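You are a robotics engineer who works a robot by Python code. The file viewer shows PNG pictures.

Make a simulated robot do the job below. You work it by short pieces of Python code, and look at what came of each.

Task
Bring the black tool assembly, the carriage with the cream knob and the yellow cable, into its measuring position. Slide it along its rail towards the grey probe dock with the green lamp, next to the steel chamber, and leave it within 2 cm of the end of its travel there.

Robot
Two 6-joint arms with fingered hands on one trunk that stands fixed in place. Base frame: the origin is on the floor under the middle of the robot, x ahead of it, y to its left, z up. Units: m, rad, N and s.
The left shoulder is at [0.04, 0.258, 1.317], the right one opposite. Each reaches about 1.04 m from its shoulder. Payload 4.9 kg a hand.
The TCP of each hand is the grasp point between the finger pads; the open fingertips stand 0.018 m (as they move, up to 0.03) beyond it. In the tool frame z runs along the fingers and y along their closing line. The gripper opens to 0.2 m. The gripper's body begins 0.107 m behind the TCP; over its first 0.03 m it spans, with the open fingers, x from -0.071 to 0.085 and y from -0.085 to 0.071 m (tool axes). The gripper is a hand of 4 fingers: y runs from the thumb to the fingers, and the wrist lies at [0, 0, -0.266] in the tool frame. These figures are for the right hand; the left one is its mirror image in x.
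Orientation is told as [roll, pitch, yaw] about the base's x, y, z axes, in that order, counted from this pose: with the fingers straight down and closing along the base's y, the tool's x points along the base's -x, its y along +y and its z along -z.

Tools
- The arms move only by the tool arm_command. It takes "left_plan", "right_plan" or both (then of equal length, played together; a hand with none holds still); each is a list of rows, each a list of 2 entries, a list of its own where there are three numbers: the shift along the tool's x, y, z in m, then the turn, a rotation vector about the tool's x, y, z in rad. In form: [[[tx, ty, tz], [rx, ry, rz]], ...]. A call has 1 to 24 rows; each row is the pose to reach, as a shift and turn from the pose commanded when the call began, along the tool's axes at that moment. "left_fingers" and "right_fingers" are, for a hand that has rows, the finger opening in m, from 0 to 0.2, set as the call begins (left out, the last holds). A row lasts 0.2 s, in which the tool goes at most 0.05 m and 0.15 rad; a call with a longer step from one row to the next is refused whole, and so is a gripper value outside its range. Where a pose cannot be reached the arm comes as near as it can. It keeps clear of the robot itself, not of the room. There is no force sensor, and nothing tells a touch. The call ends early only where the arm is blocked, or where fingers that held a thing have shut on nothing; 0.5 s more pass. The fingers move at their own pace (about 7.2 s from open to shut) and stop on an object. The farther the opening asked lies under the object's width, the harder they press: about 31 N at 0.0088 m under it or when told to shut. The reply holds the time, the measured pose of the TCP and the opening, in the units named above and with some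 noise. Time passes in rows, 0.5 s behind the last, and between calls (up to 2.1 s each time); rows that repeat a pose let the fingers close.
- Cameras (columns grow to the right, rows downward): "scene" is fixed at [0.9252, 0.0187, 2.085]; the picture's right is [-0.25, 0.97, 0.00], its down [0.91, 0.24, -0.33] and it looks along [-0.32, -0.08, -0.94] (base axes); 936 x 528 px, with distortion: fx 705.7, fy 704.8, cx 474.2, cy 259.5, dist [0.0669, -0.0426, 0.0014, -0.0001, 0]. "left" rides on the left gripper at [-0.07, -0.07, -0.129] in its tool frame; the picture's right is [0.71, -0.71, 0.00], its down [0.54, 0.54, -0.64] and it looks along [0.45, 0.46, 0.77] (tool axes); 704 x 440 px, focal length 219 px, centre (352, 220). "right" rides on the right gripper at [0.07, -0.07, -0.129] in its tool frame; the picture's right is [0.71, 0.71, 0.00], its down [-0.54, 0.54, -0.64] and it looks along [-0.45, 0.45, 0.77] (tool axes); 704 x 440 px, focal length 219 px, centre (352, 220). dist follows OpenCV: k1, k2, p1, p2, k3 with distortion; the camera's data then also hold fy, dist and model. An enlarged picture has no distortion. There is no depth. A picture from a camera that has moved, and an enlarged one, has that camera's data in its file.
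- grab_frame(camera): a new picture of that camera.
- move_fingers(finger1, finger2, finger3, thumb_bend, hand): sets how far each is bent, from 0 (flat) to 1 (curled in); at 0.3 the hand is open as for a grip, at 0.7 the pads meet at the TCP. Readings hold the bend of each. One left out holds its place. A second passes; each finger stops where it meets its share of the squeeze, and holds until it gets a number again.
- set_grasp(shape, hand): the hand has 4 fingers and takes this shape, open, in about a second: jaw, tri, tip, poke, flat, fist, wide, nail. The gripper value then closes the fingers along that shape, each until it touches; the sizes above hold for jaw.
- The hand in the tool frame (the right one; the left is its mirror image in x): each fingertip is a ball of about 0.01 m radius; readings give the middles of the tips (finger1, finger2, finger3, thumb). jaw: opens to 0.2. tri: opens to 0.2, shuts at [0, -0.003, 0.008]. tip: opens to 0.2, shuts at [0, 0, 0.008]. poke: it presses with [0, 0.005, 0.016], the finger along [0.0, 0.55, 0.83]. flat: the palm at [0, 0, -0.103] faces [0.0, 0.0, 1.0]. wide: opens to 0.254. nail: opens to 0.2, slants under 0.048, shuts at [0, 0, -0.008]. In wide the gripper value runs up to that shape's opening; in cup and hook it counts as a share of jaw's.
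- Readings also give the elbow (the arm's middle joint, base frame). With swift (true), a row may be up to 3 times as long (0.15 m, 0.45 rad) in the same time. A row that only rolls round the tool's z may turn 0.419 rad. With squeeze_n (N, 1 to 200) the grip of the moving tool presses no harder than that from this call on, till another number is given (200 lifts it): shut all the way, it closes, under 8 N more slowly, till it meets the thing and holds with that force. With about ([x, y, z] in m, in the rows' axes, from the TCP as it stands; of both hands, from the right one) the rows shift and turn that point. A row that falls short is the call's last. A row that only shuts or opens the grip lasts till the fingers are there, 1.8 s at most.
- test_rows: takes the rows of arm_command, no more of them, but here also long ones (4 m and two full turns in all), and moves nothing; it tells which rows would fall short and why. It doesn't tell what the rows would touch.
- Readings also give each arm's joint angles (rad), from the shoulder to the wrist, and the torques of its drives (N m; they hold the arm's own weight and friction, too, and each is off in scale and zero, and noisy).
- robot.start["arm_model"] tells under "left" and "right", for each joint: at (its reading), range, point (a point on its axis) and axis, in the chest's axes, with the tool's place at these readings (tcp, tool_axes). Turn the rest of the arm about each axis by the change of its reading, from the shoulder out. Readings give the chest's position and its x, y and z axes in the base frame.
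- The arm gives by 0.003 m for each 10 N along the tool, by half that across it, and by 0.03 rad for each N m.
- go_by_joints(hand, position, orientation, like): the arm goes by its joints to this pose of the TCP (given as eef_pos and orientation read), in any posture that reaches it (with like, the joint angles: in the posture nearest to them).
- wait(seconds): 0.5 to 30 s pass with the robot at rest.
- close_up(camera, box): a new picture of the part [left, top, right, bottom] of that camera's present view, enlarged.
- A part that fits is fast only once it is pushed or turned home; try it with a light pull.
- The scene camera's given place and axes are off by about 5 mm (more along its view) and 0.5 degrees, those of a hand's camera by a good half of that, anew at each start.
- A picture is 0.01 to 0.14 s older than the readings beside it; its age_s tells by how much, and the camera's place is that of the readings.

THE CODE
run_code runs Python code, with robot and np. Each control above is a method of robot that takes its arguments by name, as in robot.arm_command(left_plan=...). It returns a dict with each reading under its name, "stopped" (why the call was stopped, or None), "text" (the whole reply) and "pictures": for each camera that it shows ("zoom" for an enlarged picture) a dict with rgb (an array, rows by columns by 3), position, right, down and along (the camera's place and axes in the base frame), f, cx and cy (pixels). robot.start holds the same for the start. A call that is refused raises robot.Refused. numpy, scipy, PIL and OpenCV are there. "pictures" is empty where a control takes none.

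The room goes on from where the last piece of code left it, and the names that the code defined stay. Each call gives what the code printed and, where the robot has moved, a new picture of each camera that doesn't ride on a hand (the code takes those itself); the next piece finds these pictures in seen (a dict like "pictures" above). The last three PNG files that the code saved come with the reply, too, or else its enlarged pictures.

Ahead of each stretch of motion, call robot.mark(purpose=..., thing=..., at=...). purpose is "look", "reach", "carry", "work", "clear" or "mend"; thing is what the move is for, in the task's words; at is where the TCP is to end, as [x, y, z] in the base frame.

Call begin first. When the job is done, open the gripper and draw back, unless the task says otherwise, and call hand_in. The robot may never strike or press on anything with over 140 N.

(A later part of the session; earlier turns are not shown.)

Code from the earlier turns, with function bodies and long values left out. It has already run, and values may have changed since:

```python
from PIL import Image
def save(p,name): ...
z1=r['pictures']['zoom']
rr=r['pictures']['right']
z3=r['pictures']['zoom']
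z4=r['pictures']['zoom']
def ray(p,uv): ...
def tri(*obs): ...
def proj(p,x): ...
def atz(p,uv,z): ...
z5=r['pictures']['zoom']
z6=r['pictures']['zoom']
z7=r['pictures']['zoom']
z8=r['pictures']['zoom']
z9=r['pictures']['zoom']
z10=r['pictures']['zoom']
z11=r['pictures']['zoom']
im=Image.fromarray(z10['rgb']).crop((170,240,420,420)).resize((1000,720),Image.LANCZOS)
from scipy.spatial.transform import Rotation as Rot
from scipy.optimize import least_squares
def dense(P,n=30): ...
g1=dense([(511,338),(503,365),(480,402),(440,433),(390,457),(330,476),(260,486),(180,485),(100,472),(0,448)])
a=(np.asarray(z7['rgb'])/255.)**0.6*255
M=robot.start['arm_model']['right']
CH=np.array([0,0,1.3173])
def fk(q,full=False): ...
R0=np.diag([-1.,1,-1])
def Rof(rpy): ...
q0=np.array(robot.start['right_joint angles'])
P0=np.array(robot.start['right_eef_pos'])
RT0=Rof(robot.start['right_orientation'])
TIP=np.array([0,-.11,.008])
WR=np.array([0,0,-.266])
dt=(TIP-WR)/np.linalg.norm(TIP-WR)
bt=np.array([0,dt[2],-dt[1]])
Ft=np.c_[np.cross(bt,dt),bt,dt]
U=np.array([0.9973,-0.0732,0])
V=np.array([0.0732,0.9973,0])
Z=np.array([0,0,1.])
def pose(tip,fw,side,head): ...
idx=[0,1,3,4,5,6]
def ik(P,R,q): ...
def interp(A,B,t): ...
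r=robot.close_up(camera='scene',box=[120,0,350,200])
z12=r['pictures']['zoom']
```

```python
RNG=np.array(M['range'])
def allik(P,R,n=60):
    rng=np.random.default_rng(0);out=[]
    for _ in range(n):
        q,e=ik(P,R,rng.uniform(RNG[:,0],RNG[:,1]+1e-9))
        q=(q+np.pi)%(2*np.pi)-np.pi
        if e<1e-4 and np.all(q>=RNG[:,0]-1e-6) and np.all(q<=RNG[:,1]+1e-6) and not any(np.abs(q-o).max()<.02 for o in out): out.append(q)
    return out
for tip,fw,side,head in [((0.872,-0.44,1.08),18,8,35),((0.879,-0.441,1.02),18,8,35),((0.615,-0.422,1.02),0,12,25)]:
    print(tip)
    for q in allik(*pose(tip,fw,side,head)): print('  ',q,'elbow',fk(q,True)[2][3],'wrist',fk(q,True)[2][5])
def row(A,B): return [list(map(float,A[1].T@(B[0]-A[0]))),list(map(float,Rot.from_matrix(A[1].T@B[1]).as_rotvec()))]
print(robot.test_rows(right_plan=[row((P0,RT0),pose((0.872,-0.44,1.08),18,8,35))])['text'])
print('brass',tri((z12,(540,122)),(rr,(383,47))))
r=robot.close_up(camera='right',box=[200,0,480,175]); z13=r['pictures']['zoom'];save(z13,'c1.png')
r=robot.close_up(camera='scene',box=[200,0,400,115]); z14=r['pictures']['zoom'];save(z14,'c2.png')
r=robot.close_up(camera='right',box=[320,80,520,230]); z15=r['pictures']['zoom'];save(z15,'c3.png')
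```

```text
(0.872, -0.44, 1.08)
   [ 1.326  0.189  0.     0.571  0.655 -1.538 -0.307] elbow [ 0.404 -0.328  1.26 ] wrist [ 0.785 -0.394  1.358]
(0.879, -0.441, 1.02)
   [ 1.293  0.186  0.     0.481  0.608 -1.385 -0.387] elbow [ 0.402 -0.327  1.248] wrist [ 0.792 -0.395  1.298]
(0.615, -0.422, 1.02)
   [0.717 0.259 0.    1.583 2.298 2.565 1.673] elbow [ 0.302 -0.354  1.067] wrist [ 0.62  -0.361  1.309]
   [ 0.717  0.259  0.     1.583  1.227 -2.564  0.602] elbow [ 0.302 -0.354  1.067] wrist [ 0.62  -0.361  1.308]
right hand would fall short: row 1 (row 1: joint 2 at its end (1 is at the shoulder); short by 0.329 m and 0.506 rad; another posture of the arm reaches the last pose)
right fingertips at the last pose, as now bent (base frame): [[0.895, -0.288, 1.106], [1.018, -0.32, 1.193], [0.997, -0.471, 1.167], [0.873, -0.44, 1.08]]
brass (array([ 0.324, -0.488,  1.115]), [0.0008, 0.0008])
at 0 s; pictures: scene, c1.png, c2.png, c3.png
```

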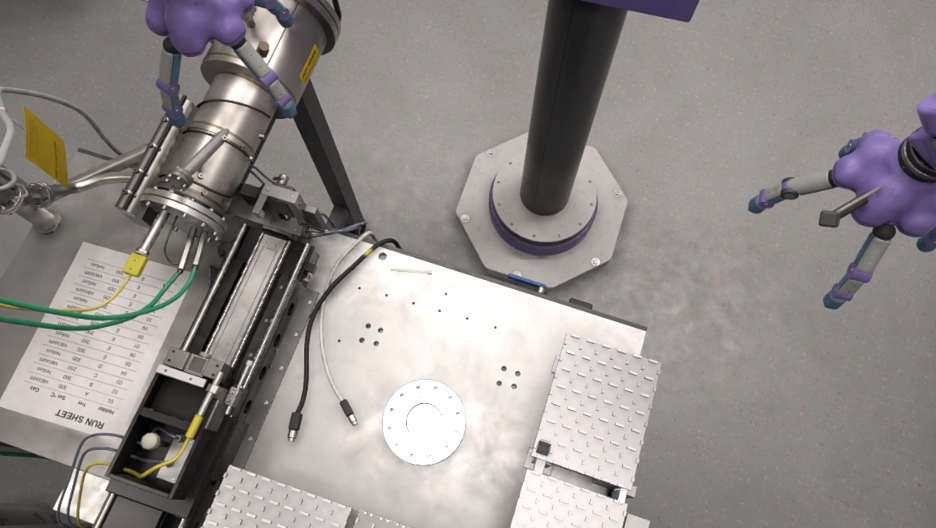

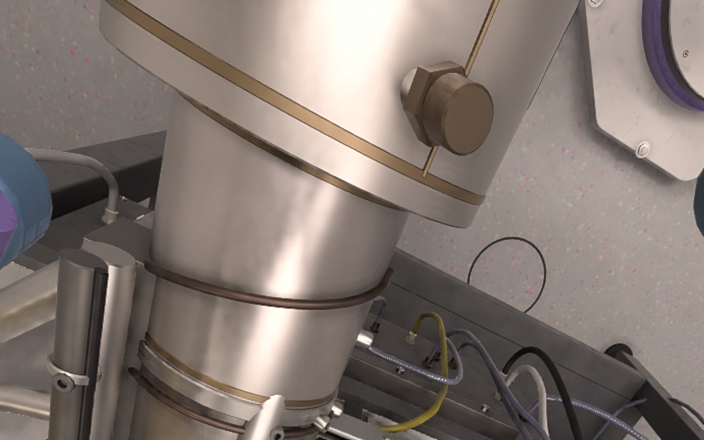

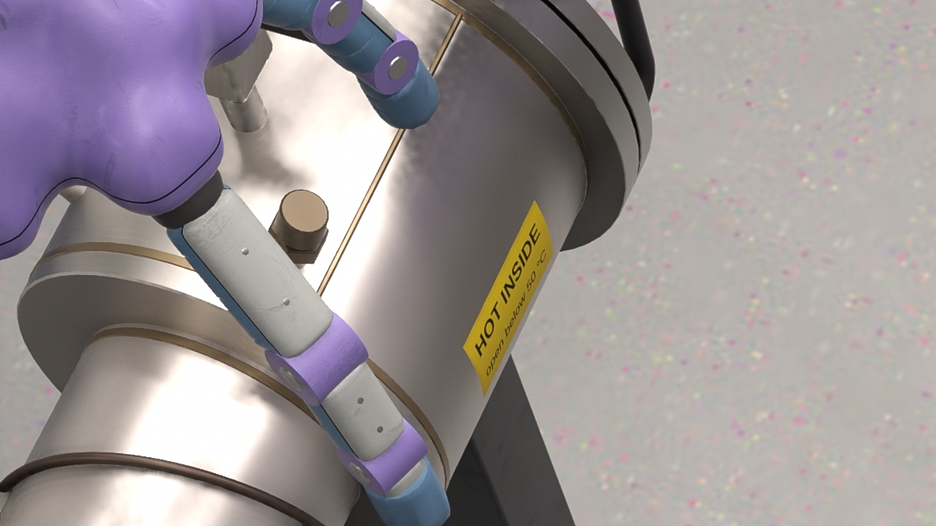

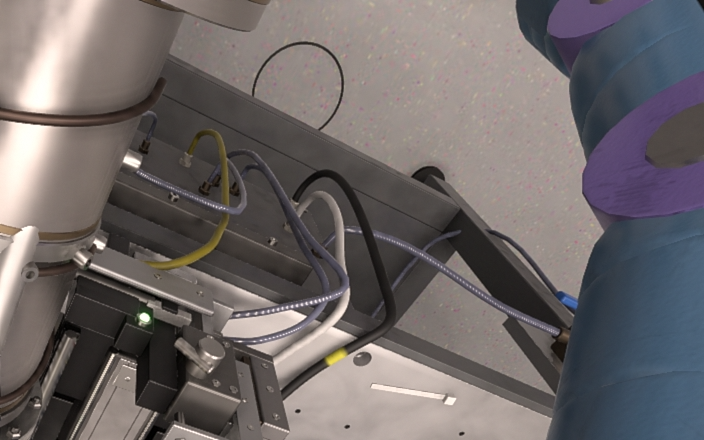

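```python
def fitcyl(obs,x0):
    def f(x):
        c=V*x[0]+Z*x[1];res=[]
        for p,uv in obs:
            o,d=ray(p,uv);n=np.cross(d,U);n/=np.linalg.norm(n);res.append(abs((c-o)@n)-x[2])
        return res
    s=least_squares(f,x0);return s.x,s.fun
big=fitcyl([(z13,(100,15)),(z13,(578,3)),(z13,(490,190)),(z14,(575,222)),(z14,(450,475)),(z14,(45,253))],[-0.48,1.02,0.08]);print(big)
sm=fitcyl([(z13,(160,180)),(z13,(402,235)),(z14,(50,410)),(z12,(388,250)),(z12,(545,335))],[-0.48,1.02,0.06]);print(sm)
c=V*big[0][0]+Z*big[0][1]
o,d=ray(z14,(645,165));n=np.cross(d,U);n/=np.linalg.norm(n);print('rear flange r',abs((c-o)@n),atz(z14,(645,165),0.98),atz(z14,(620,215),0.98),'front end',atz(z14,(445,490),0.985))
def chdist(p):
    u=p@U;rad=np.hypot(p@V-big[0][0],p[2]-big[0][1]);best=9
    for u0,u1,r in [(0.17,0.235,0.10),(0.2,0.41,0.085),(0.41,0.66,0.065)]:
        du=max(u0-u,u-u1,0);best=min(best,np.hypot(du,max(rad-r,0)))
    return best
def armclear(q):
    _,_,pts,_=fk(q,True)
    return min(chdist(p) for p in np.vstack([np.linspace(pts[1],pts[3],12),np.linspace(pts[3],pts[5],12)]))
for fw in (0,8,15):
  for side in (12,18,24):
    tip=(0.62,-0.425,1.02);P,R=pose(tip,fw,side,10)
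    for q in allik(P,R,25):
        if q[5]<0: print(fw,side,q,'elbow',fk(q,True)[2][3],'clr',round(armclear(q),3),'f1',P+R@[.11,0,.008],'f3',P+R@[-.11,0,.008],'cam',P+R@[.07,-.07,-.129])
```

```text
(array([-0.51 ,  1.012,  0.083]), array([ 0.001, -0.001,  0.001,  0.   , -0.001, -0.001]))
(array([-0.51 ,  1.016,  0.055]), array([ 0.001,  0.   , -0.   , -0.   , -0.   ]))
rear flange r 0.09859153561998295 [ 0.184 -0.431  0.98 ] [ 0.21  -0.434  0.98 ] front end [ 0.351 -0.458  0.985]
0 12 [ 0.729  0.261  0.     1.562  1.058 -2.474  0.735] elbow [ 0.305 -0.354  1.07 ] clr 0.103 f1 [ 0.711 -0.299  1.034] f3 [ 0.733 -0.514  1.079] cam [ 0.601 -0.329  1.145]
0 18 [ 0.719  0.188  0.     1.57   0.87  -2.458  0.652] elbow [ 0.306 -0.328  1.063] clr 0.127 f1 [ 0.711 -0.299  1.02 ] f3 [ 0.734 -0.507  1.087] cam [ 0.602 -0.316  1.135]
0 24 [ 0.705  0.117  0.     1.572  0.662 -2.407  0.549] elbow [ 0.305 -0.301  1.056] clr 0.151 f1 [ 0.711 -0.299  1.006] f3 [ 0.734 -0.5    1.094] cam [ 0.603 -0.305  1.123]
8 12 [ 0.636  0.301  0.     1.715  1.006 -2.33   0.675] elbow [ 0.278 -0.369  1.05 ] clr 0.082 f1 [ 0.706 -0.298  1.045] f3 [ 0.726 -0.511  1.095] cam [ 0.583 -0.328  1.14 ]
8 18 [ 0.631  0.215  0.     1.72   0.818 -2.328  0.59 ] elbow [ 0.281 -0.338  1.042] clr 0.111 f1 [ 0.708 -0.297  1.031] f3 [ 0.726 -0.504  1.102] cam [ 0.585 -0.316  1.13 ]
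8 24 [ 0.62   0.131  0.     1.716  0.609 -2.287  0.485] elbow [ 0.282 -0.307  1.035] clr 0.141 f1 [ 0.709 -0.297  1.017] f3 [ 0.726 -0.496  1.109] cam [ 0.587 -0.305  1.119]
15 12 [ 0.55   0.347  0.     1.838  0.96  -2.185  0.629] elbow [ 0.251 -0.385  1.035] clr 0.061 f1 [ 0.701 -0.297  1.054] f3 [ 0.717 -0.51   1.107] cam [ 0.568 -0.328  1.134]
15 18 [ 0.549  0.248  0.     1.839  0.776 -2.199  0.544] elbow [ 0.257 -0.35   1.026] clr 0.093 f1 [ 0.703 -0.295  1.04 ] f3 [ 0.717 -0.502  1.114] cam [ 0.57  -0.316  1.125]
15 24 [ 0.543  0.151  0.     1.832  0.569 -2.17   0.437] elbow [ 0.259 -0.314  1.018] clr 0.125 f1 [ 0.705 -0.295  1.026] f3 [ 0.717 -0.493  1.121] cam [ 0.573 -0.305  1.114]
at 0 s; pictures: none, as the robot has not moved
```

```python
print('tread plate corner',tri((z1,(608,368)),(z3,(426,266))))
TIPS=np.array([[.11,0,.008],[0,.11,.008],[-.11,0,.008],[0,-.11,.008]])
for tip,fw,side,head in [((0.858,-0.44,1.10),19,8,55),((0.83,-0.42,1.17),19,8,55)]:
    H=pose(tip,fw,side,head);qh=[q for q in allik(*H,30) if q[5]<0][0];print('hover',H[0],qh)
    for t in np.linspace(0,1,16):
        q=q0+(qh-q0)*t;P,R,pts,_=fk(q,True);L=H[0]-P0;s=np.clip((P-P0)@L/(L@L),0,1)
        T=P+TIPS@R.T
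        print(round(t,2),'tcp',P,'dev',round(np.linalg.norm(P-P0-s*L),3),'low tip',T[T[:,2].argmin()],'elbow',pts[3],'wrist',pts[5],'clr',round(armclear(q),3))
r=robot.close_up(camera='right',box=[0,130,240,440]); save(r['pictures']['zoom'],'c1.png')
r=robot.close_up(camera='scene',box=[0,70,200,350]); save(r['pictures']['zoom'],'c2.png')
```

```text
tread plate corner (array([ 0.952, -0.343,  0.988]), [0.0019, 0.0019])
hover [ 0.904 -0.355  1.153] [ 1.255  0.2    0.     0.755  0.861 -1.799 -0.51 ]
0.0 tcp [ 0.419 -0.478  1.196] dev 0.0 low tip [ 0.465 -0.377  1.188] elbow [ 0.053 -0.623  1.4  ] wrist [ 0.419 -0.478  1.461] clr 0.27
0.07 tcp [ 0.485 -0.45   1.22 ] dev 0.032 low tip [ 0.469 -0.552  1.182] elbow [ 0.059 -0.629  1.364] wrist [ 0.426 -0.513  1.471] clr 0.249
0.13 tcp [ 0.548 -0.426  1.268] dev 0.086 low tip [ 0.564 -0.52   1.212] elbow [ 0.071 -0.631  1.329] wrist [ 0.433 -0.548  1.475] clr 0.224
0.2 tcp [ 0.604 -0.418  1.338] dev 0.159 low tip [ 0.531 -0.398  1.258] elbow [ 0.087 -0.629  1.296] wrist [ 0.441 -0.579  1.472] clr 0.197
0.27 tcp [ 0.648 -0.433  1.419] dev 0.243 low tip [ 0.606 -0.399  1.323] elbow [ 0.107 -0.623  1.265] wrist [ 0.452 -0.607  1.465] clr 0.168
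0.33 tcp [ 0.679 -0.475  1.496] dev 0.327 low tip [ 0.672 -0.424  1.399] elbow [ 0.132 -0.613  1.238] wrist [ 0.467 -0.629  1.453] clr 0.14
0.4 tcp [ 0.702 -0.541  1.553] dev 0.4 low tip [ 0.726 -0.476  1.468] elbow [ 0.159 -0.598  1.215] wrist [ 0.487 -0.646  1.438] clr 0.116
0.47 tcp [ 0.722 -0.62   1.578] dev 0.455 low tip [ 0.771 -0.549  1.51 ] elbow [ 0.188 -0.58   1.197] wrist [ 0.51  -0.654  1.421] clr 0.093
0.53 tcp [ 0.746 -0.695  1.565] dev 0.487 low tip [ 0.787 -0.778  1.504] elbow [ 0.219 -0.559  1.184] wrist [ 0.538 -0.654  1.404] clr 0.078
0.6 tcp [ 0.778 -0.751  1.516] dev 0.492 low tip [ 0.798 -0.826  1.438] elbow [ 0.251 -0.534  1.176] wrist [ 0.57  -0.645  1.388] clr 0.079
0.67 tcp [ 0.817 -0.772  1.443] dev 0.47 low tip [ 0.814 -0.833  1.351] elbow [ 0.282 -0.506  1.174] wrist [ 0.605 -0.626  1.375] clr 0.079
0.73 tcp [ 0.859 -0.75   1.359] dev 0.419 low tip [ 0.833 -0.797  1.263] elbow [ 0.311 -0.475  1.177] wrist [ 0.641 -0.598  1.365] clr 0.09
0.8 tcp [ 0.896 -0.687  1.279] dev 0.34 low tip [ 0.848 -0.728  1.189] elbow [ 0.338 -0.442  1.185] wrist [ 0.677 -0.56   1.361] clr 0.112
0.87 tcp [ 0.919 -0.59   1.215] dev 0.239 low tip [ 0.857 -0.638  1.137] elbow [ 0.362 -0.407  1.198] wrist [ 0.711 -0.513  1.361] clr 0.142
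0.93 tcp [ 0.922 -0.475  1.173] dev 0.122 low tip [ 0.86  -0.539  1.109] elbow [ 0.382 -0.37   1.215] wrist [ 0.741 -0.457  1.366] clr 0.179
1.0 tcp [ 0.904 -0.355  1.153] dev 0.0 low tip [ 0.858 -0.44   1.1  ] elbow [ 0.398 -0.332  1.235] wrist [ 0.766 -0.394  1.376] clr 0.22
hover [ 0.876 -0.335  1.223] [ 1.269  0.183  0.     0.926  0.972 -2.045 -0.324]
0.0 tcp [ 0.419 -0.478  1.196] dev 0.0 low tip [ 0.465 -0.377  1.188] elbow [ 0.053 -0.623  1.4  ] wrist [ 0.419 -0.478  1.461] clr 0.27
0.07 tcp [ 0.486 -0.445  1.22 ] dev 0.023 low tip [ 0.471 -0.547  1.181] elbow [ 0.059 -0.629  1.364] wrist [ 0.425 -0.509  1.47 ] clr 0.249
0.13 tcp [ 0.549 -0.415  1.271] dev 0.071 low tip [ 0.567 -0.507  1.214] elbow [ 0.071 -0.631  1.328] wrist [ 0.431 -0.539  1.474] clr 0.224
0.2 tcp [ 0.604 -0.4    1.347] dev 0.141 low tip [ 0.533 -0.379  1.265] elbow [ 0.087 -0.629  1.295] wrist [ 0.439 -0.566  1.473] clr 0.196
0.27 tcp [ 0.644 -0.411  1.434] dev 0.225 low tip [ 0.605 -0.375  1.338] elbow [ 0.108 -0.623  1.264] wrist [ 0.45  -0.589  1.468] clr 0.167
0.33 tcp [ 0.672 -0.452  1.518] dev 0.312 low tip [ 0.667 -0.396  1.423] elbow [ 0.133 -0.612  1.237] wrist [ 0.464 -0.607  1.46 ] clr 0.139
0.4 tcp [ 0.691 -0.519  1.58 ] dev 0.388 low tip [ 0.717 -0.448  1.5  ] elbow [ 0.161 -0.597  1.214] wrist [ 0.483 -0.62   1.449] clr 0.115
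0.47 tcp [ 0.709 -0.599  1.607] dev 0.445 low tip [ 0.759 -0.521  1.547] elbow [ 0.191 -0.579  1.196] wrist [ 0.505 -0.625  1.438] clr 0.091
0.53 tcp [ 0.732 -0.675  1.594] dev 0.476 low tip [ 0.778 -0.75   1.528] elbow [ 0.222 -0.557  1.183] wrist [ 0.532 -0.623  1.427] clr 0.078
0.6 tcp [ 0.764 -0.727  1.546] dev 0.478 low tip [ 0.791 -0.793  1.461] elbow [ 0.254 -0.531  1.176] wrist [ 0.562 -0.613  1.417] clr 0.079
0.67 tcp [ 0.804 -0.743  1.474] dev 0.452 low tip [ 0.808 -0.793  1.376] elbow [ 0.285 -0.503  1.175] wrist [ 0.594 -0.594  1.411] clr 0.08
0.73 tcp [ 0.846 -0.716  1.395] dev 0.398 low tip [ 0.825 -0.752  1.293] elbow [ 0.315 -0.471  1.178] wrist [ 0.627 -0.567  1.409] clr 0.093
0.8 tcp [ 0.88  -0.649  1.323] dev 0.318 low tip [ 0.835 -0.68   1.227] elbow [ 0.342 -0.438  1.187] wrist [ 0.659 -0.531  1.411] clr 0.116
0.87 tcp [ 0.899 -0.553  1.268] dev 0.22 low tip [ 0.837 -0.593  1.186] elbow [ 0.366 -0.402  1.201] wrist [ 0.69  -0.486  1.418] clr 0.147
0.93 tcp [ 0.897 -0.443  1.235] dev 0.11 low tip [ 0.834 -0.504  1.168] elbow [ 0.385 -0.364  1.218] wrist [ 0.717 -0.434  1.43 ] clr 0.185
1.0 tcp [ 0.876 -0.335  1.223] dev 0.0 low tip [ 0.83 -0.42  1.17] elbow [ 0.4   -0.326  1.239] wrist [ 0.738 -0.374  1.446] clr 0.228
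at 0 s; pictures: c1.png, c2.png
```

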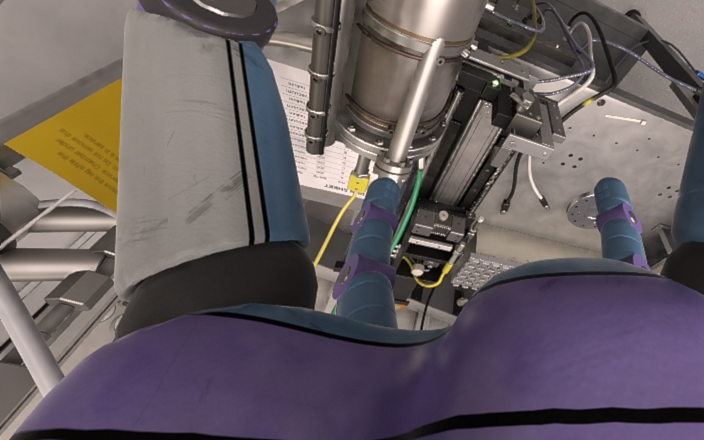

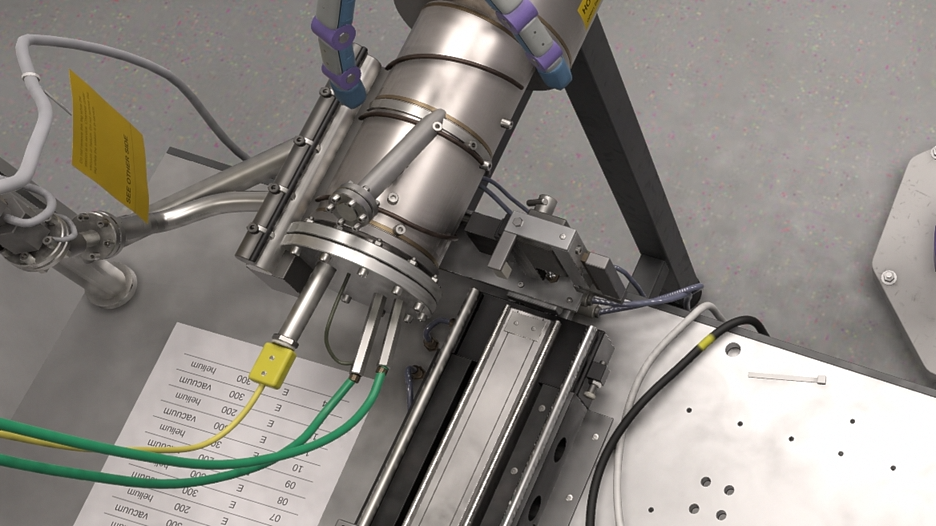

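```python
from PIL import ImageDraw
r=robot.close_up(camera='scene',box=[110,0,310,110]); z16=r['pictures']['zoom']
b=atz(z14,(250,122),1.095);print('fitting base',b, 'v',b@V)
im=Image.fromarray(z16['rgb']);dr=ImageDraw.Draw(im)
for h in np.arange(1.10,1.41,0.05):
    u,v=proj(z16,[b[0],b[1],h]);dr.ellipse([u-3,v-3,u+3,v+3],fill='red');dr.text((u+5,v),'%.2f'%h,fill='yellow');print(round(h,2),u,v)
im.save('c1.png')
r=robot.close_up(camera='right',box=[0,170,130,420]); z17=r['pictures']['zoom'];save(z17,'c2.png')
r=robot.close_up(camera='scene',box=[0,80,110,240]); z18=r['pictures']['zoom'];save(z18,'c3.png')
```

```text
fitting base [ 0.28  -0.531  1.095] v -0.50869334
1.1 657.7010726763576 116.3799542989459
1.15 613.8996558847396 20.66956839414297
1.2 566.3036013631618 -83.3324726238086
1.25 514.3974723328568 -196.7524486019745
1.3 457.56805379376715 -320.9302943780199
1.35 395.08001257550063 -457.4727849528906
1.4 326.0439057041674 -608.3234403427625
at 0 s; pictures: c1.png, c2.png, c3.png
```

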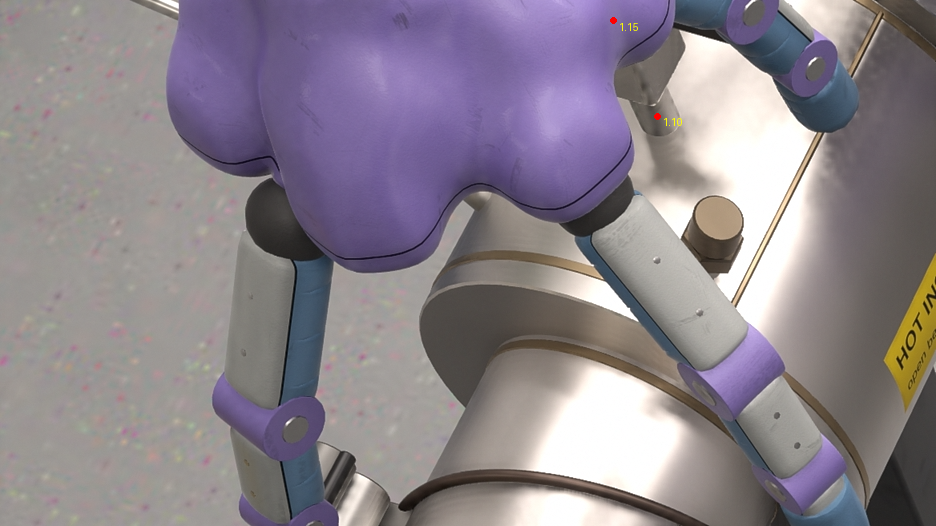

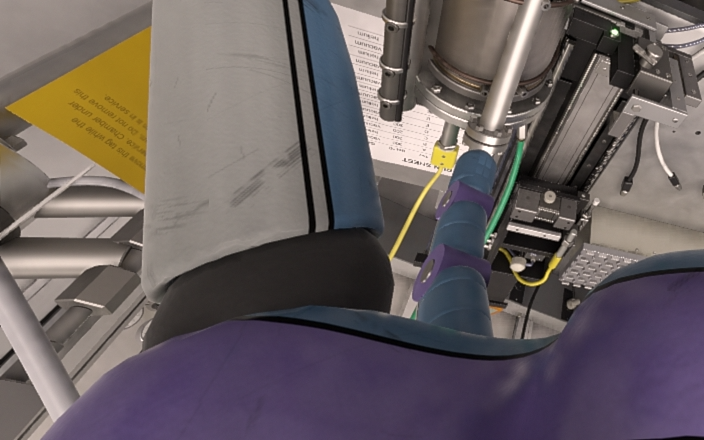

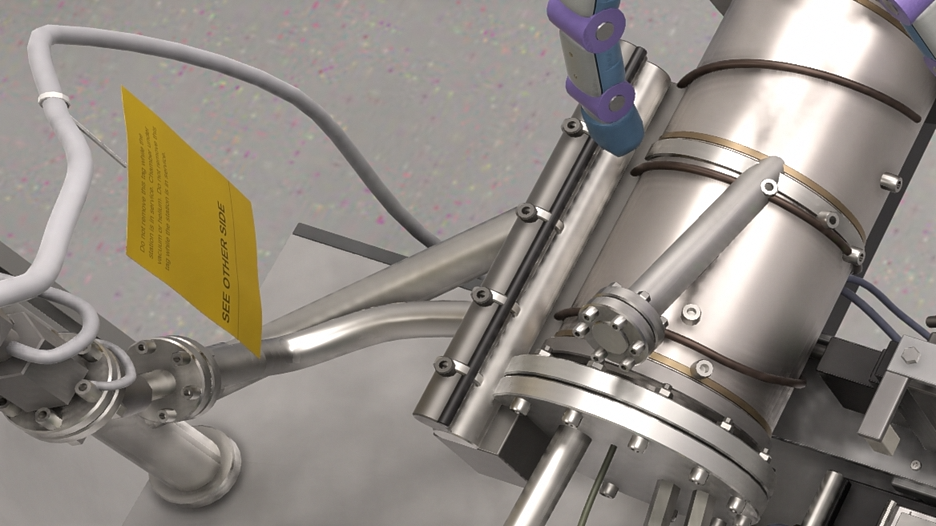

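```python
from scipy.optimize import minimize
H=pose((0.853,-0.438,1.10),19,8,55);qh=[q for q in allik(*H,30) if q[5]<0][0]
OBS=np.vstack([np.linspace([0.28,-0.531,1.095],[0.28,-0.531,1.18],5),np.linspace([0.28,-0.531,1.135],[0.265,-0.75,1.135],8),[[0.19,-0.524,1.115],[0.13,-0.52,1.13]]])
OBH=np.array([[0.578,-0.529,1.135],[0.78,-0.507,1.10],[0.80,-0.53,1.14],[0.81,-0.60,1.18],[0.81,-0.7,1.2],[0.55,-0.72,1.25],[0.65,-0.74,1.28],[0.65,-0.78,1.35]])
def seg(qa,qb,n=13):
    Pa=fk(qa)[0];Pb=fk(qb)[0];L=Pb-Pa;dev=[];cl=[];ch=[];Ps=[];Rs=[];W=[]
    for t in np.linspace(0,1,n):
        P,R,pts,_=fk(qa+(qb-qa)*t,True);s=np.clip((P-Pa)@L/(L@L),0,1);dev.append(np.linalg.norm(P-Pa-s*L));Ps.append(P);Rs.append(R);W.append(pts[5])
        A=np.vstack([np.linspace(pts[1],pts[3],10),np.linspace(pts[3],pts[5],10)])
        cl.append(np.linalg.norm(A[:,None]-OBS[None],axis=2).min())
        ch.append(np.linalg.norm((P+TIPS@R.T)[:,None]-OBH[None],axis=2).min())
    Ps=np.array(Ps);rot=sum(Rot.from_matrix(Rs[i].T@Rs[i+1]).magnitude() for i in range(n-1))
    return np.linalg.norm(np.diff(Ps,axis=0),axis=1).sum(),rot,np.array(dev),np.array(cl),np.array(ch)
def cost(x):
    qm=np.zeros(7);qm[idx]=x;c=0
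    for a,b in ((q0,qm),(qm,qh)):
        l,rot,dev,cl,ch=seg(a,b)
        c+=l+0.08*rot+0.08*np.linalg.norm(b-a)+300*(np.clip(dev-0.15,0,9)**2).sum()+600*(np.clip(0.125-cl,0,9)**2).sum()+300*(np.clip(0.09-ch,0,9)**2).sum()
    return c
res=[]
for x0 in ([0.9,1.3,1.9,-1.0,-0.5,0.9],[0.7,1.5,2.0,-1.5,-0.3,1.2],[1.2,1.1,1.6,0.3,-1.5,0.2],[1.0,1.4,1.9,-0.5,0.6,0.5]):
    s=minimize(cost,x0,method='L-BFGS-B',bounds=[(a+.15,b-.15) for a,b in RNG[idx]],options=dict(maxiter=40));res.append(s);print(s.fun,s.x)
qm=np.zeros(7);qm[idx]=min(res,key=lambda s:s.fun).x
def show(a,b,n=9):
    print([np.round(v,3) for v in seg(a,b,n)])
    for t in np.linspace(0,1,n):
        P,R,pts,_=fk(a+(b-a)*t,True);print('  tcp',P,'z',R[:,2],'elbow',pts[3],'wrist',pts[5])
show(q0,qm);show(qm,qh)
```

```text
2.4073456865589 [ 1.564  0.765  0.254 -1.052  0.923  0.341]
15.27979814193171 [ 1.245 -0.077  0.185 -0.299  1.485  0.839]
2.8936259102953676 [ 1.415  0.887  1.802  1.736 -1.638 -0.339]
2.4073456864257965 [ 1.564  0.765  0.254 -1.052  0.923  0.341]
[np.float64(0.677), np.float64(2.521), array([0.   , 0.03 , 0.043, 0.048, 0.056, 0.066, 0.065, 0.045, 0.   ]), array([0.255, 0.229, 0.201, 0.174, 0.156, 0.145, 0.121, 0.131, 0.17 ]), array([0.079, 0.145, 0.089, 0.096, 0.089, 0.143, 0.185, 0.228, 0.282])]
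  tcp [ 0.419 -0.478  1.196] z [-0.001 -0.    -1.   ] elbow [ 0.053 -0.623  1.4  ] wrist [ 0.419 -0.478  1.461]
  tcp [ 0.497 -0.505  1.265] z [ 0.288  0.232 -0.929] elbow [ 0.058 -0.63   1.358] wrist [ 0.421 -0.567  1.512]
  tcp [ 0.558 -0.547  1.345] z [ 0.552  0.411 -0.725] elbow [ 0.077 -0.631  1.321] wrist [ 0.411 -0.656  1.538]
  tcp [ 0.601 -0.601  1.424] z [ 0.746  0.512 -0.426] elbow [ 0.107 -0.626  1.292] wrist [ 0.403 -0.737  1.537]
  tcp [ 0.632 -0.662  1.491] z [ 0.848  0.523 -0.089] elbow [ 0.147 -0.615  1.275] wrist [ 0.407 -0.801  1.515]
  tcp [ 0.66  -0.722  1.54 ] z [0.866 0.448 0.223] elbow [ 0.191 -0.598  1.272] wrist [ 0.43  -0.841  1.48 ]
  tcp [ 0.694 -0.771  1.568] z [0.831 0.309 0.462] elbow [ 0.236 -0.576  1.284] wrist [ 0.473 -0.853  1.445]
  tcp [ 0.739 -0.798  1.581] z [0.785 0.142 0.603] elbow [ 0.277 -0.549  1.31 ] wrist [ 0.531 -0.835  1.421]
  tcp [ 0.796 -0.793  1.586] z [ 0.762 -0.014  0.647] elbow [ 0.309 -0.517  1.348] wrist [ 0.594 -0.789  1.414]
[np.float64(0.739), np.float64(2.385), array([0.   , 0.041, 0.082, 0.121, 0.147, 0.15 , 0.125, 0.072, 0.   ]), array([0.17 , 0.166, 0.166, 0.168, 0.174, 0.184, 0.196, 0.211, 0.228]), array([0.282, 0.293, 0.285, 0.255, 0.176, 0.116, 0.098, 0.084, 0.1  ])]
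  tcp [ 0.796 -0.793  1.586] z [ 0.762 -0.014  0.647] elbow [ 0.309 -0.517  1.348] wrist [ 0.594 -0.789  1.414]
  tcp [ 0.834 -0.806  1.576] z [ 0.766 -0.23   0.6  ] elbow [ 0.328 -0.497  1.336] wrist [ 0.63  -0.745  1.417]
  tcp [ 0.871 -0.807  1.54 ] z [ 0.783 -0.409  0.468] elbow [ 0.345 -0.476  1.323] wrist [ 0.663 -0.698  1.416]
  tcp [ 0.908 -0.787  1.481] z [ 0.816 -0.517  0.258] elbow [ 0.359 -0.454  1.308] wrist [ 0.691 -0.649  1.412]
  tcp [ 0.941 -0.738  1.406] z [ 0.851 -0.526 -0.003] elbow [ 0.371 -0.431  1.293] wrist [ 0.715 -0.599  1.407]
  tcp [ 0.962 -0.661  1.327] z [ 0.86  -0.43  -0.277] elbow [ 0.381 -0.408  1.276] wrist [ 0.734 -0.547  1.4  ]
  tcp [ 0.964 -0.562  1.253] z [ 0.814 -0.252 -0.524] elbow [ 0.389 -0.383  1.26 ] wrist [ 0.748 -0.495  1.393]
  tcp [ 0.942 -0.454  1.194] z [ 0.698 -0.041 -0.715] elbow [ 0.393 -0.358  1.243] wrist [ 0.757 -0.443  1.385]
  tcp [ 0.899 -0.353  1.153] z [ 0.521  0.147 -0.841] elbow [ 0.396 -0.332  1.227] wrist [ 0.761 -0.392  1.376]
at 0 s; pictures: none, as the robot has not moved
```

```python
def pathm(Q):
    Ps=[];Rs=[];cl=[];ch=[];ym=[]
    for q in Q:
        P,R,pts,_=fk(q,True);Ps.append(P);Rs.append(R)
        A=np.vstack([np.linspace(pts[1],pts[3],10),np.linspace(pts[3],pts[5],10)])
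        cl.append(np.linalg.norm(A[:,None]-OBS[None],axis=2).min())
        ch.append(np.linalg.norm((P+TIPS@R.T)[:,None]-OBH[None],axis=2).min());ym.append(min(P[1],pts[5][1]+0.04))
    Ps=np.array(Ps);L=Ps[-1]-Ps[0];s=np.clip((Ps-Ps[0])@L/(L@L),0,1);dev=np.linalg.norm(Ps-Ps[0]-s[:,None]*L,axis=1)
    rot=sum(Rot.from_matrix(Rs[i].T@Rs[i+1]).magnitude() for i in range(len(Q)-1))
    return np.linalg.norm(np.diff(Ps,axis=0),axis=1).sum(),rot,dev,np.array(cl),np.array(ch),np.array(ym)
def full(x): q=np.zeros(7);q[idx]=x;return q
def bez(a,c,b,n): return [(1-t)**2*a+2*t*(1-t)*c+t*t*b for t in np.linspace(0,1,n)]
pen=lambda v:(np.clip(v,0,9)**2).sum()
def cost(x):
    qm=full(x[:6]);qc=full(x[6:]);c=0
    for k,Q in enumerate((np.linspace(q0,qm,11),np.array(bez(qm,qc,qh,13)))):
        l,rot,dev,cl,ch,ym=pathm(Q)
        c+=l+0.1*rot+0.05*np.linalg.norm(np.diff(Q,axis=0),axis=1).sum()+(300*pen(dev-0.16) if k==0 else 0)+600*pen(0.125-cl)+300*pen(0.078-ch)+300*pen(-0.56-ym)
    return c
bd=[(a+.15,b-.15) for a,b in RNG[idx]];bd[1]=(0,1.3);bd[4]=(-2.5,-0.4)
res=[]
for x0 in ([0.9,1.25,2.0,0.5,-0.5,0.0, 1.6,0.7,1.6,1.0,-1.6,-0.3],[0.9,1.25,2.0,-1,-0.5,0.9, 1.6,0.7,1.6,1.0,-1.0,-0.3]):
    s=minimize(cost,x0,method='L-BFGS-B',bounds=bd+bd,options=dict(maxiter=40,maxfun=800));res.append(s);print(s.fun,s.x)
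x=min(res,key=lambda s:s.fun).x;qm=full(x[:6]);qc=full(x[6:])
def showQ(Q):
    print([np.round(v,3) for v in pathm(Q)])
    for q in Q:
        P,R,pts,_=fk(q,True);print('  tcp',P,'z',R[:,2],'y',R[:,1],'elbow',pts[3],'wrist',pts[5])
showQ(np.linspace(q0,qm,9));showQ(bez(qm,qc,qh,11))
```

```text
2.3575872217656846 [ 0.301  1.3    2.245  0.367 -0.4    0.668  1.864  1.174  1.721  2.712 -2.5    0.172]
2.349925891809055 [ 0.28   1.3    2.229  0.121 -0.4    0.836  1.862  1.189  1.838  2.712 -2.5   -0.186]
[np.float64(0.582), np.float64(2.649), array([0.   , 0.065, 0.12 , 0.154, 0.163, 0.146, 0.106, 0.056, 0.   ]), array([0.255, 0.238, 0.222, 0.204, 0.187, 0.171, 0.154, 0.139, 0.125]), array([0.079, 0.127, 0.129, 0.203, 0.283, 0.341, 0.366, 0.355, 0.307]), array([-0.478, -0.431, -0.424, -0.416, -0.407, -0.398, -0.388, -0.379, -0.368])]
  tcp [ 0.419 -0.478  1.196] z [-0.001 -0.    -1.   ] y [ 0.413  0.911 -0.001] elbow [ 0.053 -0.623  1.4  ] wrist [ 0.419 -0.478  1.461]
  tcp [ 0.456 -0.407  1.193] z [ 0.139  0.243 -0.96 ] y [0.097 0.961 0.257] elbow [ 0.058 -0.627  1.379] wrist [ 0.419 -0.471  1.448]
  tcp [ 0.487 -0.33   1.216] z [ 0.26   0.502 -0.825] y [-0.194  0.864  0.465] elbow [ 0.063 -0.63   1.358] wrist [ 0.418 -0.464  1.435]
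  tcp [ 0.513 -0.265  1.266] z [ 0.363  0.718 -0.594] y [-0.425  0.695  0.58 ] elbow [ 0.069 -0.631  1.336] wrist [ 0.417 -0.456  1.423]
  tcp [ 0.536 -0.225  1.332] z [ 0.456  0.837 -0.303] y [-0.581  0.538  0.611] elbow [ 0.075 -0.631  1.315] wrist [ 0.415 -0.447  1.413]
  tcp [ 0.56  -0.217  1.401] z [ 0.554  0.833 -0.007] y [-0.661  0.445  0.604] elbow [ 0.081 -0.63   1.293] wrist [ 0.413 -0.438  1.403]
  tcp [ 0.587 -0.239  1.454] z [0.663 0.713 0.228] y [-0.667  0.425  0.612] elbow [ 0.087 -0.627  1.272] wrist [ 0.411 -0.428  1.394]
  tcp [ 0.616 -0.281  1.479] z [0.782 0.516 0.35 ] y [-0.595  0.451  0.665] elbow [ 0.093 -0.623  1.251] wrist [ 0.408 -0.419  1.386]
  tcp [ 0.642 -0.329  1.468] z [0.894 0.298 0.336] y [-0.445  0.487  0.752] elbow [ 0.099 -0.618  1.23 ] wrist [ 0.405 -0.408  1.379]
[np.float64(0.921), np.float64(1.862), array([0.   , 0.142, 0.22 , 0.258, 0.275, 0.275, 0.259, 0.231, 0.201, 0.132, 0.   ]), array([0.125, 0.131, 0.139, 0.145, 0.131, 0.123, 0.124, 0.135, 0.157, 0.186, 0.228]), array([0.307, 0.32 , 0.285, 0.278, 0.279, 0.275, 0.263, 0.25 , 0.241, 0.139, 0.1  ]), array([-0.368, -0.433, -0.495, -0.524, -0.535, -0.537, -0.536, -0.537, -0.511, -0.452, -0.353])]
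  tcp [ 0.642 -0.329  1.468] z [0.894 0.298 0.336] y [-0.445  0.487  0.752] elbow [ 0.099 -0.618  1.23 ] wrist [ 0.405 -0.408  1.379]
  tcp [ 0.645 -0.433  1.565] z [0.948 0.006 0.318] y [-0.278  0.497  0.822] elbow [ 0.128 -0.614  1.242] wrist [ 0.393 -0.435  1.48 ]
  tcp [ 0.627 -0.495  1.611] z [ 0.975 -0.115  0.189] y [-0.113  0.479  0.87 ] elbow [ 0.156 -0.609  1.254] wrist [ 0.368 -0.465  1.561]
  tcp [ 0.609 -0.524  1.634] z [ 0.994 -0.099  0.055] y [0.002 0.494 0.87 ] elbow [ 0.186 -0.599  1.268] wrist [ 0.345 -0.498  1.62 ]
  tcp [ 0.601 -0.535  1.646] z [ 0.999 -0.018 -0.05 ] y [0.052 0.546 0.837] elbow [ 0.218 -0.586  1.281] wrist [ 0.336 -0.53   1.659]
  tcp [ 0.613 -0.537  1.646] z [ 0.988  0.079 -0.133] y [0.058 0.606 0.794] elbow [ 0.252 -0.566  1.294] wrist [ 0.351 -0.558  1.681]
  tcp [ 0.65  -0.533  1.629] z [ 0.963  0.165 -0.215] y [0.058 0.651 0.757] elbow [ 0.288 -0.539  1.303] wrist [ 0.395 -0.576  1.686]
  tcp [ 0.714 -0.517  1.584] z [ 0.92   0.227 -0.321] y [0.089 0.676 0.732] elbow [ 0.324 -0.503  1.305] wrist [ 0.469 -0.577  1.669]
  tcp [ 0.793 -0.484  1.496] z [ 0.847  0.255 -0.467] y [0.176 0.694 0.698] elbow [ 0.357 -0.456  1.294] wrist [ 0.568 -0.551  1.62 ]
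  tcp [ 0.867 -0.429  1.352] z [ 0.72   0.236 -0.652] y [0.318 0.723 0.613] elbow [ 0.383 -0.4    1.269] wrist [ 0.675 -0.492  1.525]
  tcp [ 0.899 -0.353  1.153] z [ 0.521  0.147 -0.841] y [0.459 0.783 0.421] elbow [ 0.396 -0.332  1.227] wrist [ 0.761 -0.392  1.376]
at 0 s; pictures: none, as the robot has not moved
```

```python
def jac(q):
    P,R,pts,ax=fk(q,True);return np.array([np.r_[np.cross(ax[i],P-pts[i]),0.3*ax[i]] for i in idx]).T
for qq in ([0.65,1.36,2.15,0.3,-0.5,0.65],[0.7,1.36,2.15,0.8,-0.5,0.3],[0.6,1.35,2.2,0.8,-0.5,0.3],[0.6,1.35,2.2,1.2,-0.55,0.2],[0.8,1.35,2.15,1.0,-0.5,0.2]):
    q=full(qq);l,rot,dev,cl,ch,ym=pathm(np.linspace(q0,q,21))
    P,R,pts,_=fk(q,True)
    print(qq,'len %.2f rot %.2f dev %.3f cl %.3f'%(l,rot,dev.max(),cl.min()),'sv',np.linalg.svd(jac(q))[1][-2:],'tcp',P,'z',R[:,2],'elbow',pts[3])
for q2 in (1.3,1.4,1.5,1.57,1.65,1.78):
    print(q2,np.linalg.det(jac(full([0.65,q2,2.15,0.3,-0.5,0.65])))*1e3)
```

```text
[0.65, 1.36, 2.15, 0.3, -0.5, 0.65] len 0.71 rot 2.92 dev 0.190 cl 0.159 sv [0.119 0.012] tcp [ 0.583 -0.393  1.669] z [0.808 0.164 0.566] elbow [ 0.113 -0.623  1.275]
[0.7, 1.36, 2.15, 0.8, -0.5, 0.3] len 0.72 rot 3.03 dev 0.184 cl 0.162 sv [0.085 0.014] tcp [ 0.585 -0.364  1.654] z [0.853 0.273 0.446] elbow [ 0.115 -0.623  1.279]
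[0.6, 1.35, 2.2, 0.8, -0.5, 0.3] len 0.69 rot 2.98 dev 0.175 cl 0.154 sv [0.085 0.014] tcp [ 0.601 -0.335  1.595] z [0.875 0.321 0.362] elbow [ 0.113 -0.622  1.268]
[0.6, 1.35, 2.2, 1.2, -0.55, 0.2] len 0.71 rot 3.07 dev 0.164 cl 0.154 sv [0.063 0.018] tcp [ 0.603 -0.308  1.557] z [0.879 0.422 0.221] elbow [ 0.113 -0.622  1.268]
[0.8, 1.35, 2.15, 1.0, -0.5, 0.2] len 0.74 rot 3.09 dev 0.180 cl 0.165 sv [0.071 0.017] tcp [ 0.552 -0.347  1.691] z [0.814 0.336 0.474] elbow [ 0.121 -0.622  1.284]
1.3 -0.06498366374064674
1.4 -0.041237088148678214
1.5 -0.017078485203096898
1.57 -5.1474589482259625e-05
1.65 0.019403408691544926
1.78 0.05069787914534814
at 0 s; pictures: none, as the robot has not moved
```

```python
def cost(x):
    qm=full(x[:6]);qc=full(x[6:]);c=0
    for k,Q in enumerate((np.linspace(q0,qm,11),np.array(bez(qm,qc,qh,11)))):
        l,rot,dev,cl,ch,ym=pathm(Q)
        c+=l+0.1*rot+0.05*np.linalg.norm(np.diff(Q,axis=0),axis=1).sum()+(300*pen(dev-0.165) if k==0 else 0)+900*pen((0.14 if k==0 else 0.125)-cl)+300*pen(0.078-ch)+300*pen(-0.56-ym)
    return c
bd=[(a+.3,b-.3) for a,b in RNG[idx]];bd[1]=(0,1.15);bd[4]=(-2.5,-0.7)
res=[]
for x0 in ([1.0,1.15,2.1,1.3,-0.8,0.0, 1.7,0.8,1.6,1.8,-2.0,-0.3],[1.2,1.1,1.9,1.9,-1.6,0.0, 1.7,0.7,1.6,1.5,-2.0,-0.3]):
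    s=minimize(cost,x0,method='L-BFGS-B',bounds=bd+bd,options=dict(maxiter=40,maxfun=800));res.append(s);print(s.fun,s.x)
x=min(res,key=lambda s:s.fun).x;qm=full(x[:6]);qc=full(x[6:])
showQ(np.linspace(q0,qm,13));showQ(bez(qm,qc,qh,9));print(np.linalg.svd(jac(qm))[1])
for q in np.linspace(q0,qm,31)[:12]:
    P,R=fk(q);T=P+np.vstack([TIPS,[.07,-.07,-.129]])@R.T
    print([round(chdist(t),3) for t in T],round(np.linalg.norm(T[:,None]-np.vstack([OBS,OBH])[None],axis=2).min(),3),P[2].round(3))
```

```text
2.4266232756480495 [ 0.935  1.15   2.127  1.237 -0.755  0.256  1.712  0.983  1.874  2.562 -2.5    0.077]
2.426099585972373 [ 0.936  1.15   2.123  1.268 -0.837  0.237  1.701  0.999  1.837  2.562 -2.5    0.092]
[np.float64(0.8), np.float64(3.325), array([0.   , 0.062, 0.116, 0.154, 0.17 , 0.164, 0.139, 0.106, 0.078, 0.067, 0.057, 0.036, 0.   ]), array([0.255, 0.245, 0.233, 0.222, 0.21 , 0.198, 0.185, 0.173, 0.162, 0.153, 0.145, 0.141, 0.139]), array([0.079, 0.135, 0.144, 0.221, 0.32 , 0.414, 0.49 , 0.542, 0.555, 0.532, 0.505, 0.483, 0.473]), array([-0.478, -0.437, -0.436, -0.434, -0.432, -0.429, -0.425, -0.421, -0.417, -0.411, -0.406, -0.4  , -0.394])]
  tcp [ 0.419 -0.478  1.196] z [-0.001 -0.    -1.   ] y [ 0.413  0.911 -0.001] elbow [ 0.053 -0.623  1.4  ] wrist [ 0.419 -0.478  1.461]
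  tcp [ 0.449 -0.411  1.216] z [ 0.135  0.25  -0.959] y [0.121 0.956 0.266] elbow [ 0.054 -0.627  1.383] wrist [ 0.413 -0.477  1.471]
  tcp [ 0.473 -0.342  1.261] z [ 0.249  0.505 -0.827] y [-0.175  0.863  0.474] elbow [ 0.057 -0.629  1.365] wrist [ 0.407 -0.476  1.481]
  tcp [ 0.488 -0.282  1.329] z [ 0.33   0.723 -0.607] y [-0.436  0.687  0.581] elbow [ 0.062 -0.631  1.348] wrist [ 0.4   -0.474  1.49 ]
  tcp [ 0.495 -0.241  1.414] z [ 0.378  0.867 -0.325] y [-0.638  0.498  0.588] elbow [ 0.069 -0.631  1.332] wrist [ 0.394 -0.472  1.5  ]
  tcp [ 0.495 -0.225  1.505] z [ 0.402  0.915 -0.018] y [-0.772  0.35   0.531] elbow [ 0.078 -0.631  1.317] wrist [ 0.388 -0.469  1.51 ]
  tcp [ 0.493 -0.235  1.592] z [0.421 0.866 0.269] y [-0.844  0.266  0.465] elbow [ 0.089 -0.629  1.303] wrist [ 0.381 -0.465  1.52 ]
  tcp [ 0.494 -0.264  1.662] z [0.452 0.742 0.495] y [-0.868  0.239  0.435] elbow [ 0.102 -0.627  1.29 ] wrist [ 0.374 -0.461  1.53 ]
  tcp [ 0.502 -0.302  1.709] z [0.51  0.581 0.634] y [-0.853  0.243  0.462] elbow [ 0.116 -0.623  1.279] wrist [ 0.367 -0.457  1.541]
  tcp [ 0.518 -0.338  1.732] z [0.596 0.429 0.679] y [-0.8    0.254  0.543] elbow [ 0.131 -0.618  1.27 ] wrist [ 0.359 -0.451  1.551]
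  tcp [ 0.537 -0.36   1.731] z [0.7   0.325 0.636] y [-0.713  0.262  0.65 ] elbow [ 0.147 -0.613  1.262] wrist [ 0.351 -0.446  1.562]
  tcp [ 0.555 -0.362  1.712] z [0.798 0.295 0.526] y [-0.598  0.279  0.751] elbow [ 0.164 -0.606  1.257] wrist [ 0.343 -0.44   1.573]
  tcp [ 0.563 -0.344  1.683] z [0.864 0.339 0.373] y [-0.479  0.325  0.816] elbow [ 0.182 -0.599  1.253] wrist [ 0.334 -0.434  1.584]
[np.float64(0.758), np.float64(1.427), array([0.   , 0.027, 0.051, 0.075, 0.101, 0.126, 0.136, 0.104, 0.   ]), array([0.139, 0.132, 0.126, 0.124, 0.126, 0.136, 0.156, 0.185, 0.228]), array([0.473, 0.445, 0.419, 0.39 , 0.354, 0.316, 0.273, 0.159, 0.1  ]), array([-0.394, -0.417, -0.444, -0.472, -0.496, -0.508, -0.495, -0.446, -0.353])]
  tcp [ 0.563 -0.344  1.683] z [0.864 0.339 0.373] y [-0.479  0.325  0.816] elbow [ 0.182 -0.599  1.253] wrist [ 0.334 -0.434  1.584]
  tcp [ 0.555 -0.37   1.686] z [0.923 0.328 0.201] y [-0.328  0.399  0.856] elbow [ 0.205 -0.591  1.271] wrist [ 0.31  -0.457  1.632]
  tcp [ 0.551 -0.394  1.685] z [0.938 0.34  0.063] y [-0.232  0.484  0.844] elbow [ 0.231 -0.579  1.286] wrist [ 0.302 -0.484  1.668]
  tcp [ 0.566 -0.419  1.679] z [ 0.935  0.351 -0.043] y [-0.17   0.555  0.814] elbow [ 0.26  -0.561  1.298] wrist [ 0.318 -0.512  1.69 ]
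  tcp [ 0.609 -0.442  1.66 ] z [ 0.924  0.355 -0.141] y [-0.11   0.602  0.791] elbow [ 0.292 -0.535  1.305] wrist [ 0.364 -0.536  1.698]
  tcp [ 0.681 -0.455  1.614] z [ 0.901  0.348 -0.259] y [-0.019  0.628  0.778] elbow [ 0.325 -0.501  1.304] wrist [ 0.442 -0.548  1.683]
  tcp [ 0.773 -0.449  1.522] z [ 0.847  0.325 -0.421] y [0.125 0.649 0.751] elbow [ 0.357 -0.456  1.292] wrist [ 0.548 -0.535  1.634]
  tcp [ 0.859 -0.415  1.368] z [ 0.729  0.268 -0.629] y [0.309 0.692 0.653] elbow [ 0.383 -0.4    1.267] wrist [ 0.665 -0.486  1.535]
  tcp [ 0.899 -0.353  1.153] z [ 0.521  0.147 -0.841] y [0.459 0.783 0.421] elbow [ 0.396 -0.332  1.227] wrist [ 0.761 -0.392  1.376]
[0.836 0.681 0.504 0.16  0.085 0.042]
[np.float64(0.118), np.float64(0.177), np.float64(0.112), np.float64(0.095), np.float64(0.228)] 0.079 1.196
[np.float64(0.129), np.float64(0.207), np.float64(0.13), np.float64(0.089), np.float64(0.224)] 0.086 1.201
[np.float64(0.142), np.float64(0.24), np.float64(0.16), np.float64(0.097), np.float64(0.22)] 0.116 1.21
[np.float64(0.159), np.float64(0.273), np.float64(0.198), np.float64(0.11), np.float64(0.219)] 0.141 1.223
[np.float64(0.179), np.float64(0.308), np.float64(0.241), np.float64(0.129), np.float64(0.22)] 0.134 1.24
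[np.float64(0.202), np.float64(0.342), np.float64(0.287), np.float64(0.157), np.float64(0.224)] 0.144 1.261
[np.float64(0.229), np.float64(0.376), np.float64(0.334), np.float64(0.192), np.float64(0.233)] 0.169 1.286
[np.float64(0.259), np.float64(0.409), np.float64(0.38), np.float64(0.232), np.float64(0.246)] 0.202 1.314
[np.float64(0.291), np.float64(0.442), np.float64(0.426), np.float64(0.274), np.float64(0.263)] 0.238 1.345
[np.float64(0.324), np.float64(0.474), np.float64(0.47), np.float64(0.317), np.float64(0.283)] 0.261 1.379
[np.float64(0.359), np.float64(0.504), np.float64(0.51), np.float64(0.361), np.float64(0.305)] 0.284 1.414
[np.float64(0.395), np.float64(0.533), np.float64(0.548), np.float64(0.403), np.float64(0.329)] 0.308 1.45
at 0 s; pictures: none, as the robot has not moved
```

```python
def rpy(R): return list(map(float,Rot.from_matrix(R@R0.T).as_euler('xyz')))
def rep(r):
    print('stopped',r['stopped'],'t',r['time_s'])
    for k in ('eef_pos','orientation','finger_gap','bend','fingertips','joint angles','joint torques','elbow'): print(' ',k,r['right_'+k])
    P=np.array(r['right_eef_pos']);R=Rof(r['right_orientation']);print('  thumb at',(P+R@np.array(r['right_fingertips'][3])).round(4).tolist())
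Pm,Rm=fk(qm);Rm=Rot.from_matrix(Rm).as_matrix()
IN=pose((0.886,-0.442,1.019),19,8,55)
robot.mark(purpose='reach',thing='black tool assembly (carriage)',at=list(map(float,IN[0])))
r=robot.go_by_joints(hand='right',position=list(map(float,Pm)),orientation=rpy(Rm),like=list(map(float,qm)))
cur=(Pm,Rm);rep(r);print(r['text'][:600]);last=r
z=robot.close_up(camera='scene',box=[110,0,350,130])['pictures']['zoom']
im=Image.fromarray(z['rgb']);dr=ImageDraw.Draw(im)
for h in np.arange(1.10,1.17,0.02):
    u,v=proj(z,[b[0],b[1],h]) if len(b)==3 else proj(z,[0.28,-0.531,h]);dr.ellipse([u-2,v-2,u+2,v+2],fill='red');dr.text((u+5,v),'%.2f'%h,fill='yellow')
im.save('c1.png')
rm=robot.grab_frame(camera='right')['pictures']['right'];save(rm,'c2.png')
```

```text
stopped None t 4.8
  eef_pos [0.5622, -0.3435, 1.6839]
  orientation [1.997, -0.459, -1.396]
  finger_gap 0.1999
  bend [0.3, 0.3, 0.3, 0.3]
  fingertips [[0.1091, 0.0, 0.0066], [0.0006, 0.1089, 0.0078], [-0.1085, -0.0001, 0.0076], [-0.0001, -0.1104, 0.0071]]
  joint angles [0.538, 1.997, 0.0, 2.121, -0.098, -0.209, 1.864]
  joint torques [11.22, 11.99, -0.16, -8.7, -0.03, -1.1, 0.13]
  elbow [-0.0106, -0.5984, 1.4659]
  thumb at [0.621, -0.3771, 1.5965]
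time_s: 4.8
left_eef_pos: [0.4434, 0.4048, 1.1962]
left_orientation: [0.001, 0.0, 0.001]
left_finger_gap: 0.1999
left_shape: jaw
left_bend: [0.3, 0.3, 0.3, 0.3]
left_fingertips: [[-0.1101, 0.0001, 0.0085], [-0.0003, 0.11, 0.0075], [0.111, 0.0, 0.0084], [0.0004, -0.1106, 0.0081]]
left_joint angles: [-0.03, 2.386, 0.0, 2.061, 2.714, -1.41, 2.328]
left_joint torques: [15.15, 11.89, -0.5, -7.97, 0.06, -0.06, -0.04]
left_elbow: [0.0832, 0.5154, 1.5878]
right_eef_pos: [0.5622, -0.3435, 1.6839]
right_orientation: [1.997, -0.459, -1.396]
right_finger_gap: 0.1999
right_shape: jaw
right_bend: [0.3, 0.3,
at 5 s; pictures: scene, c1.png, c2.png
```

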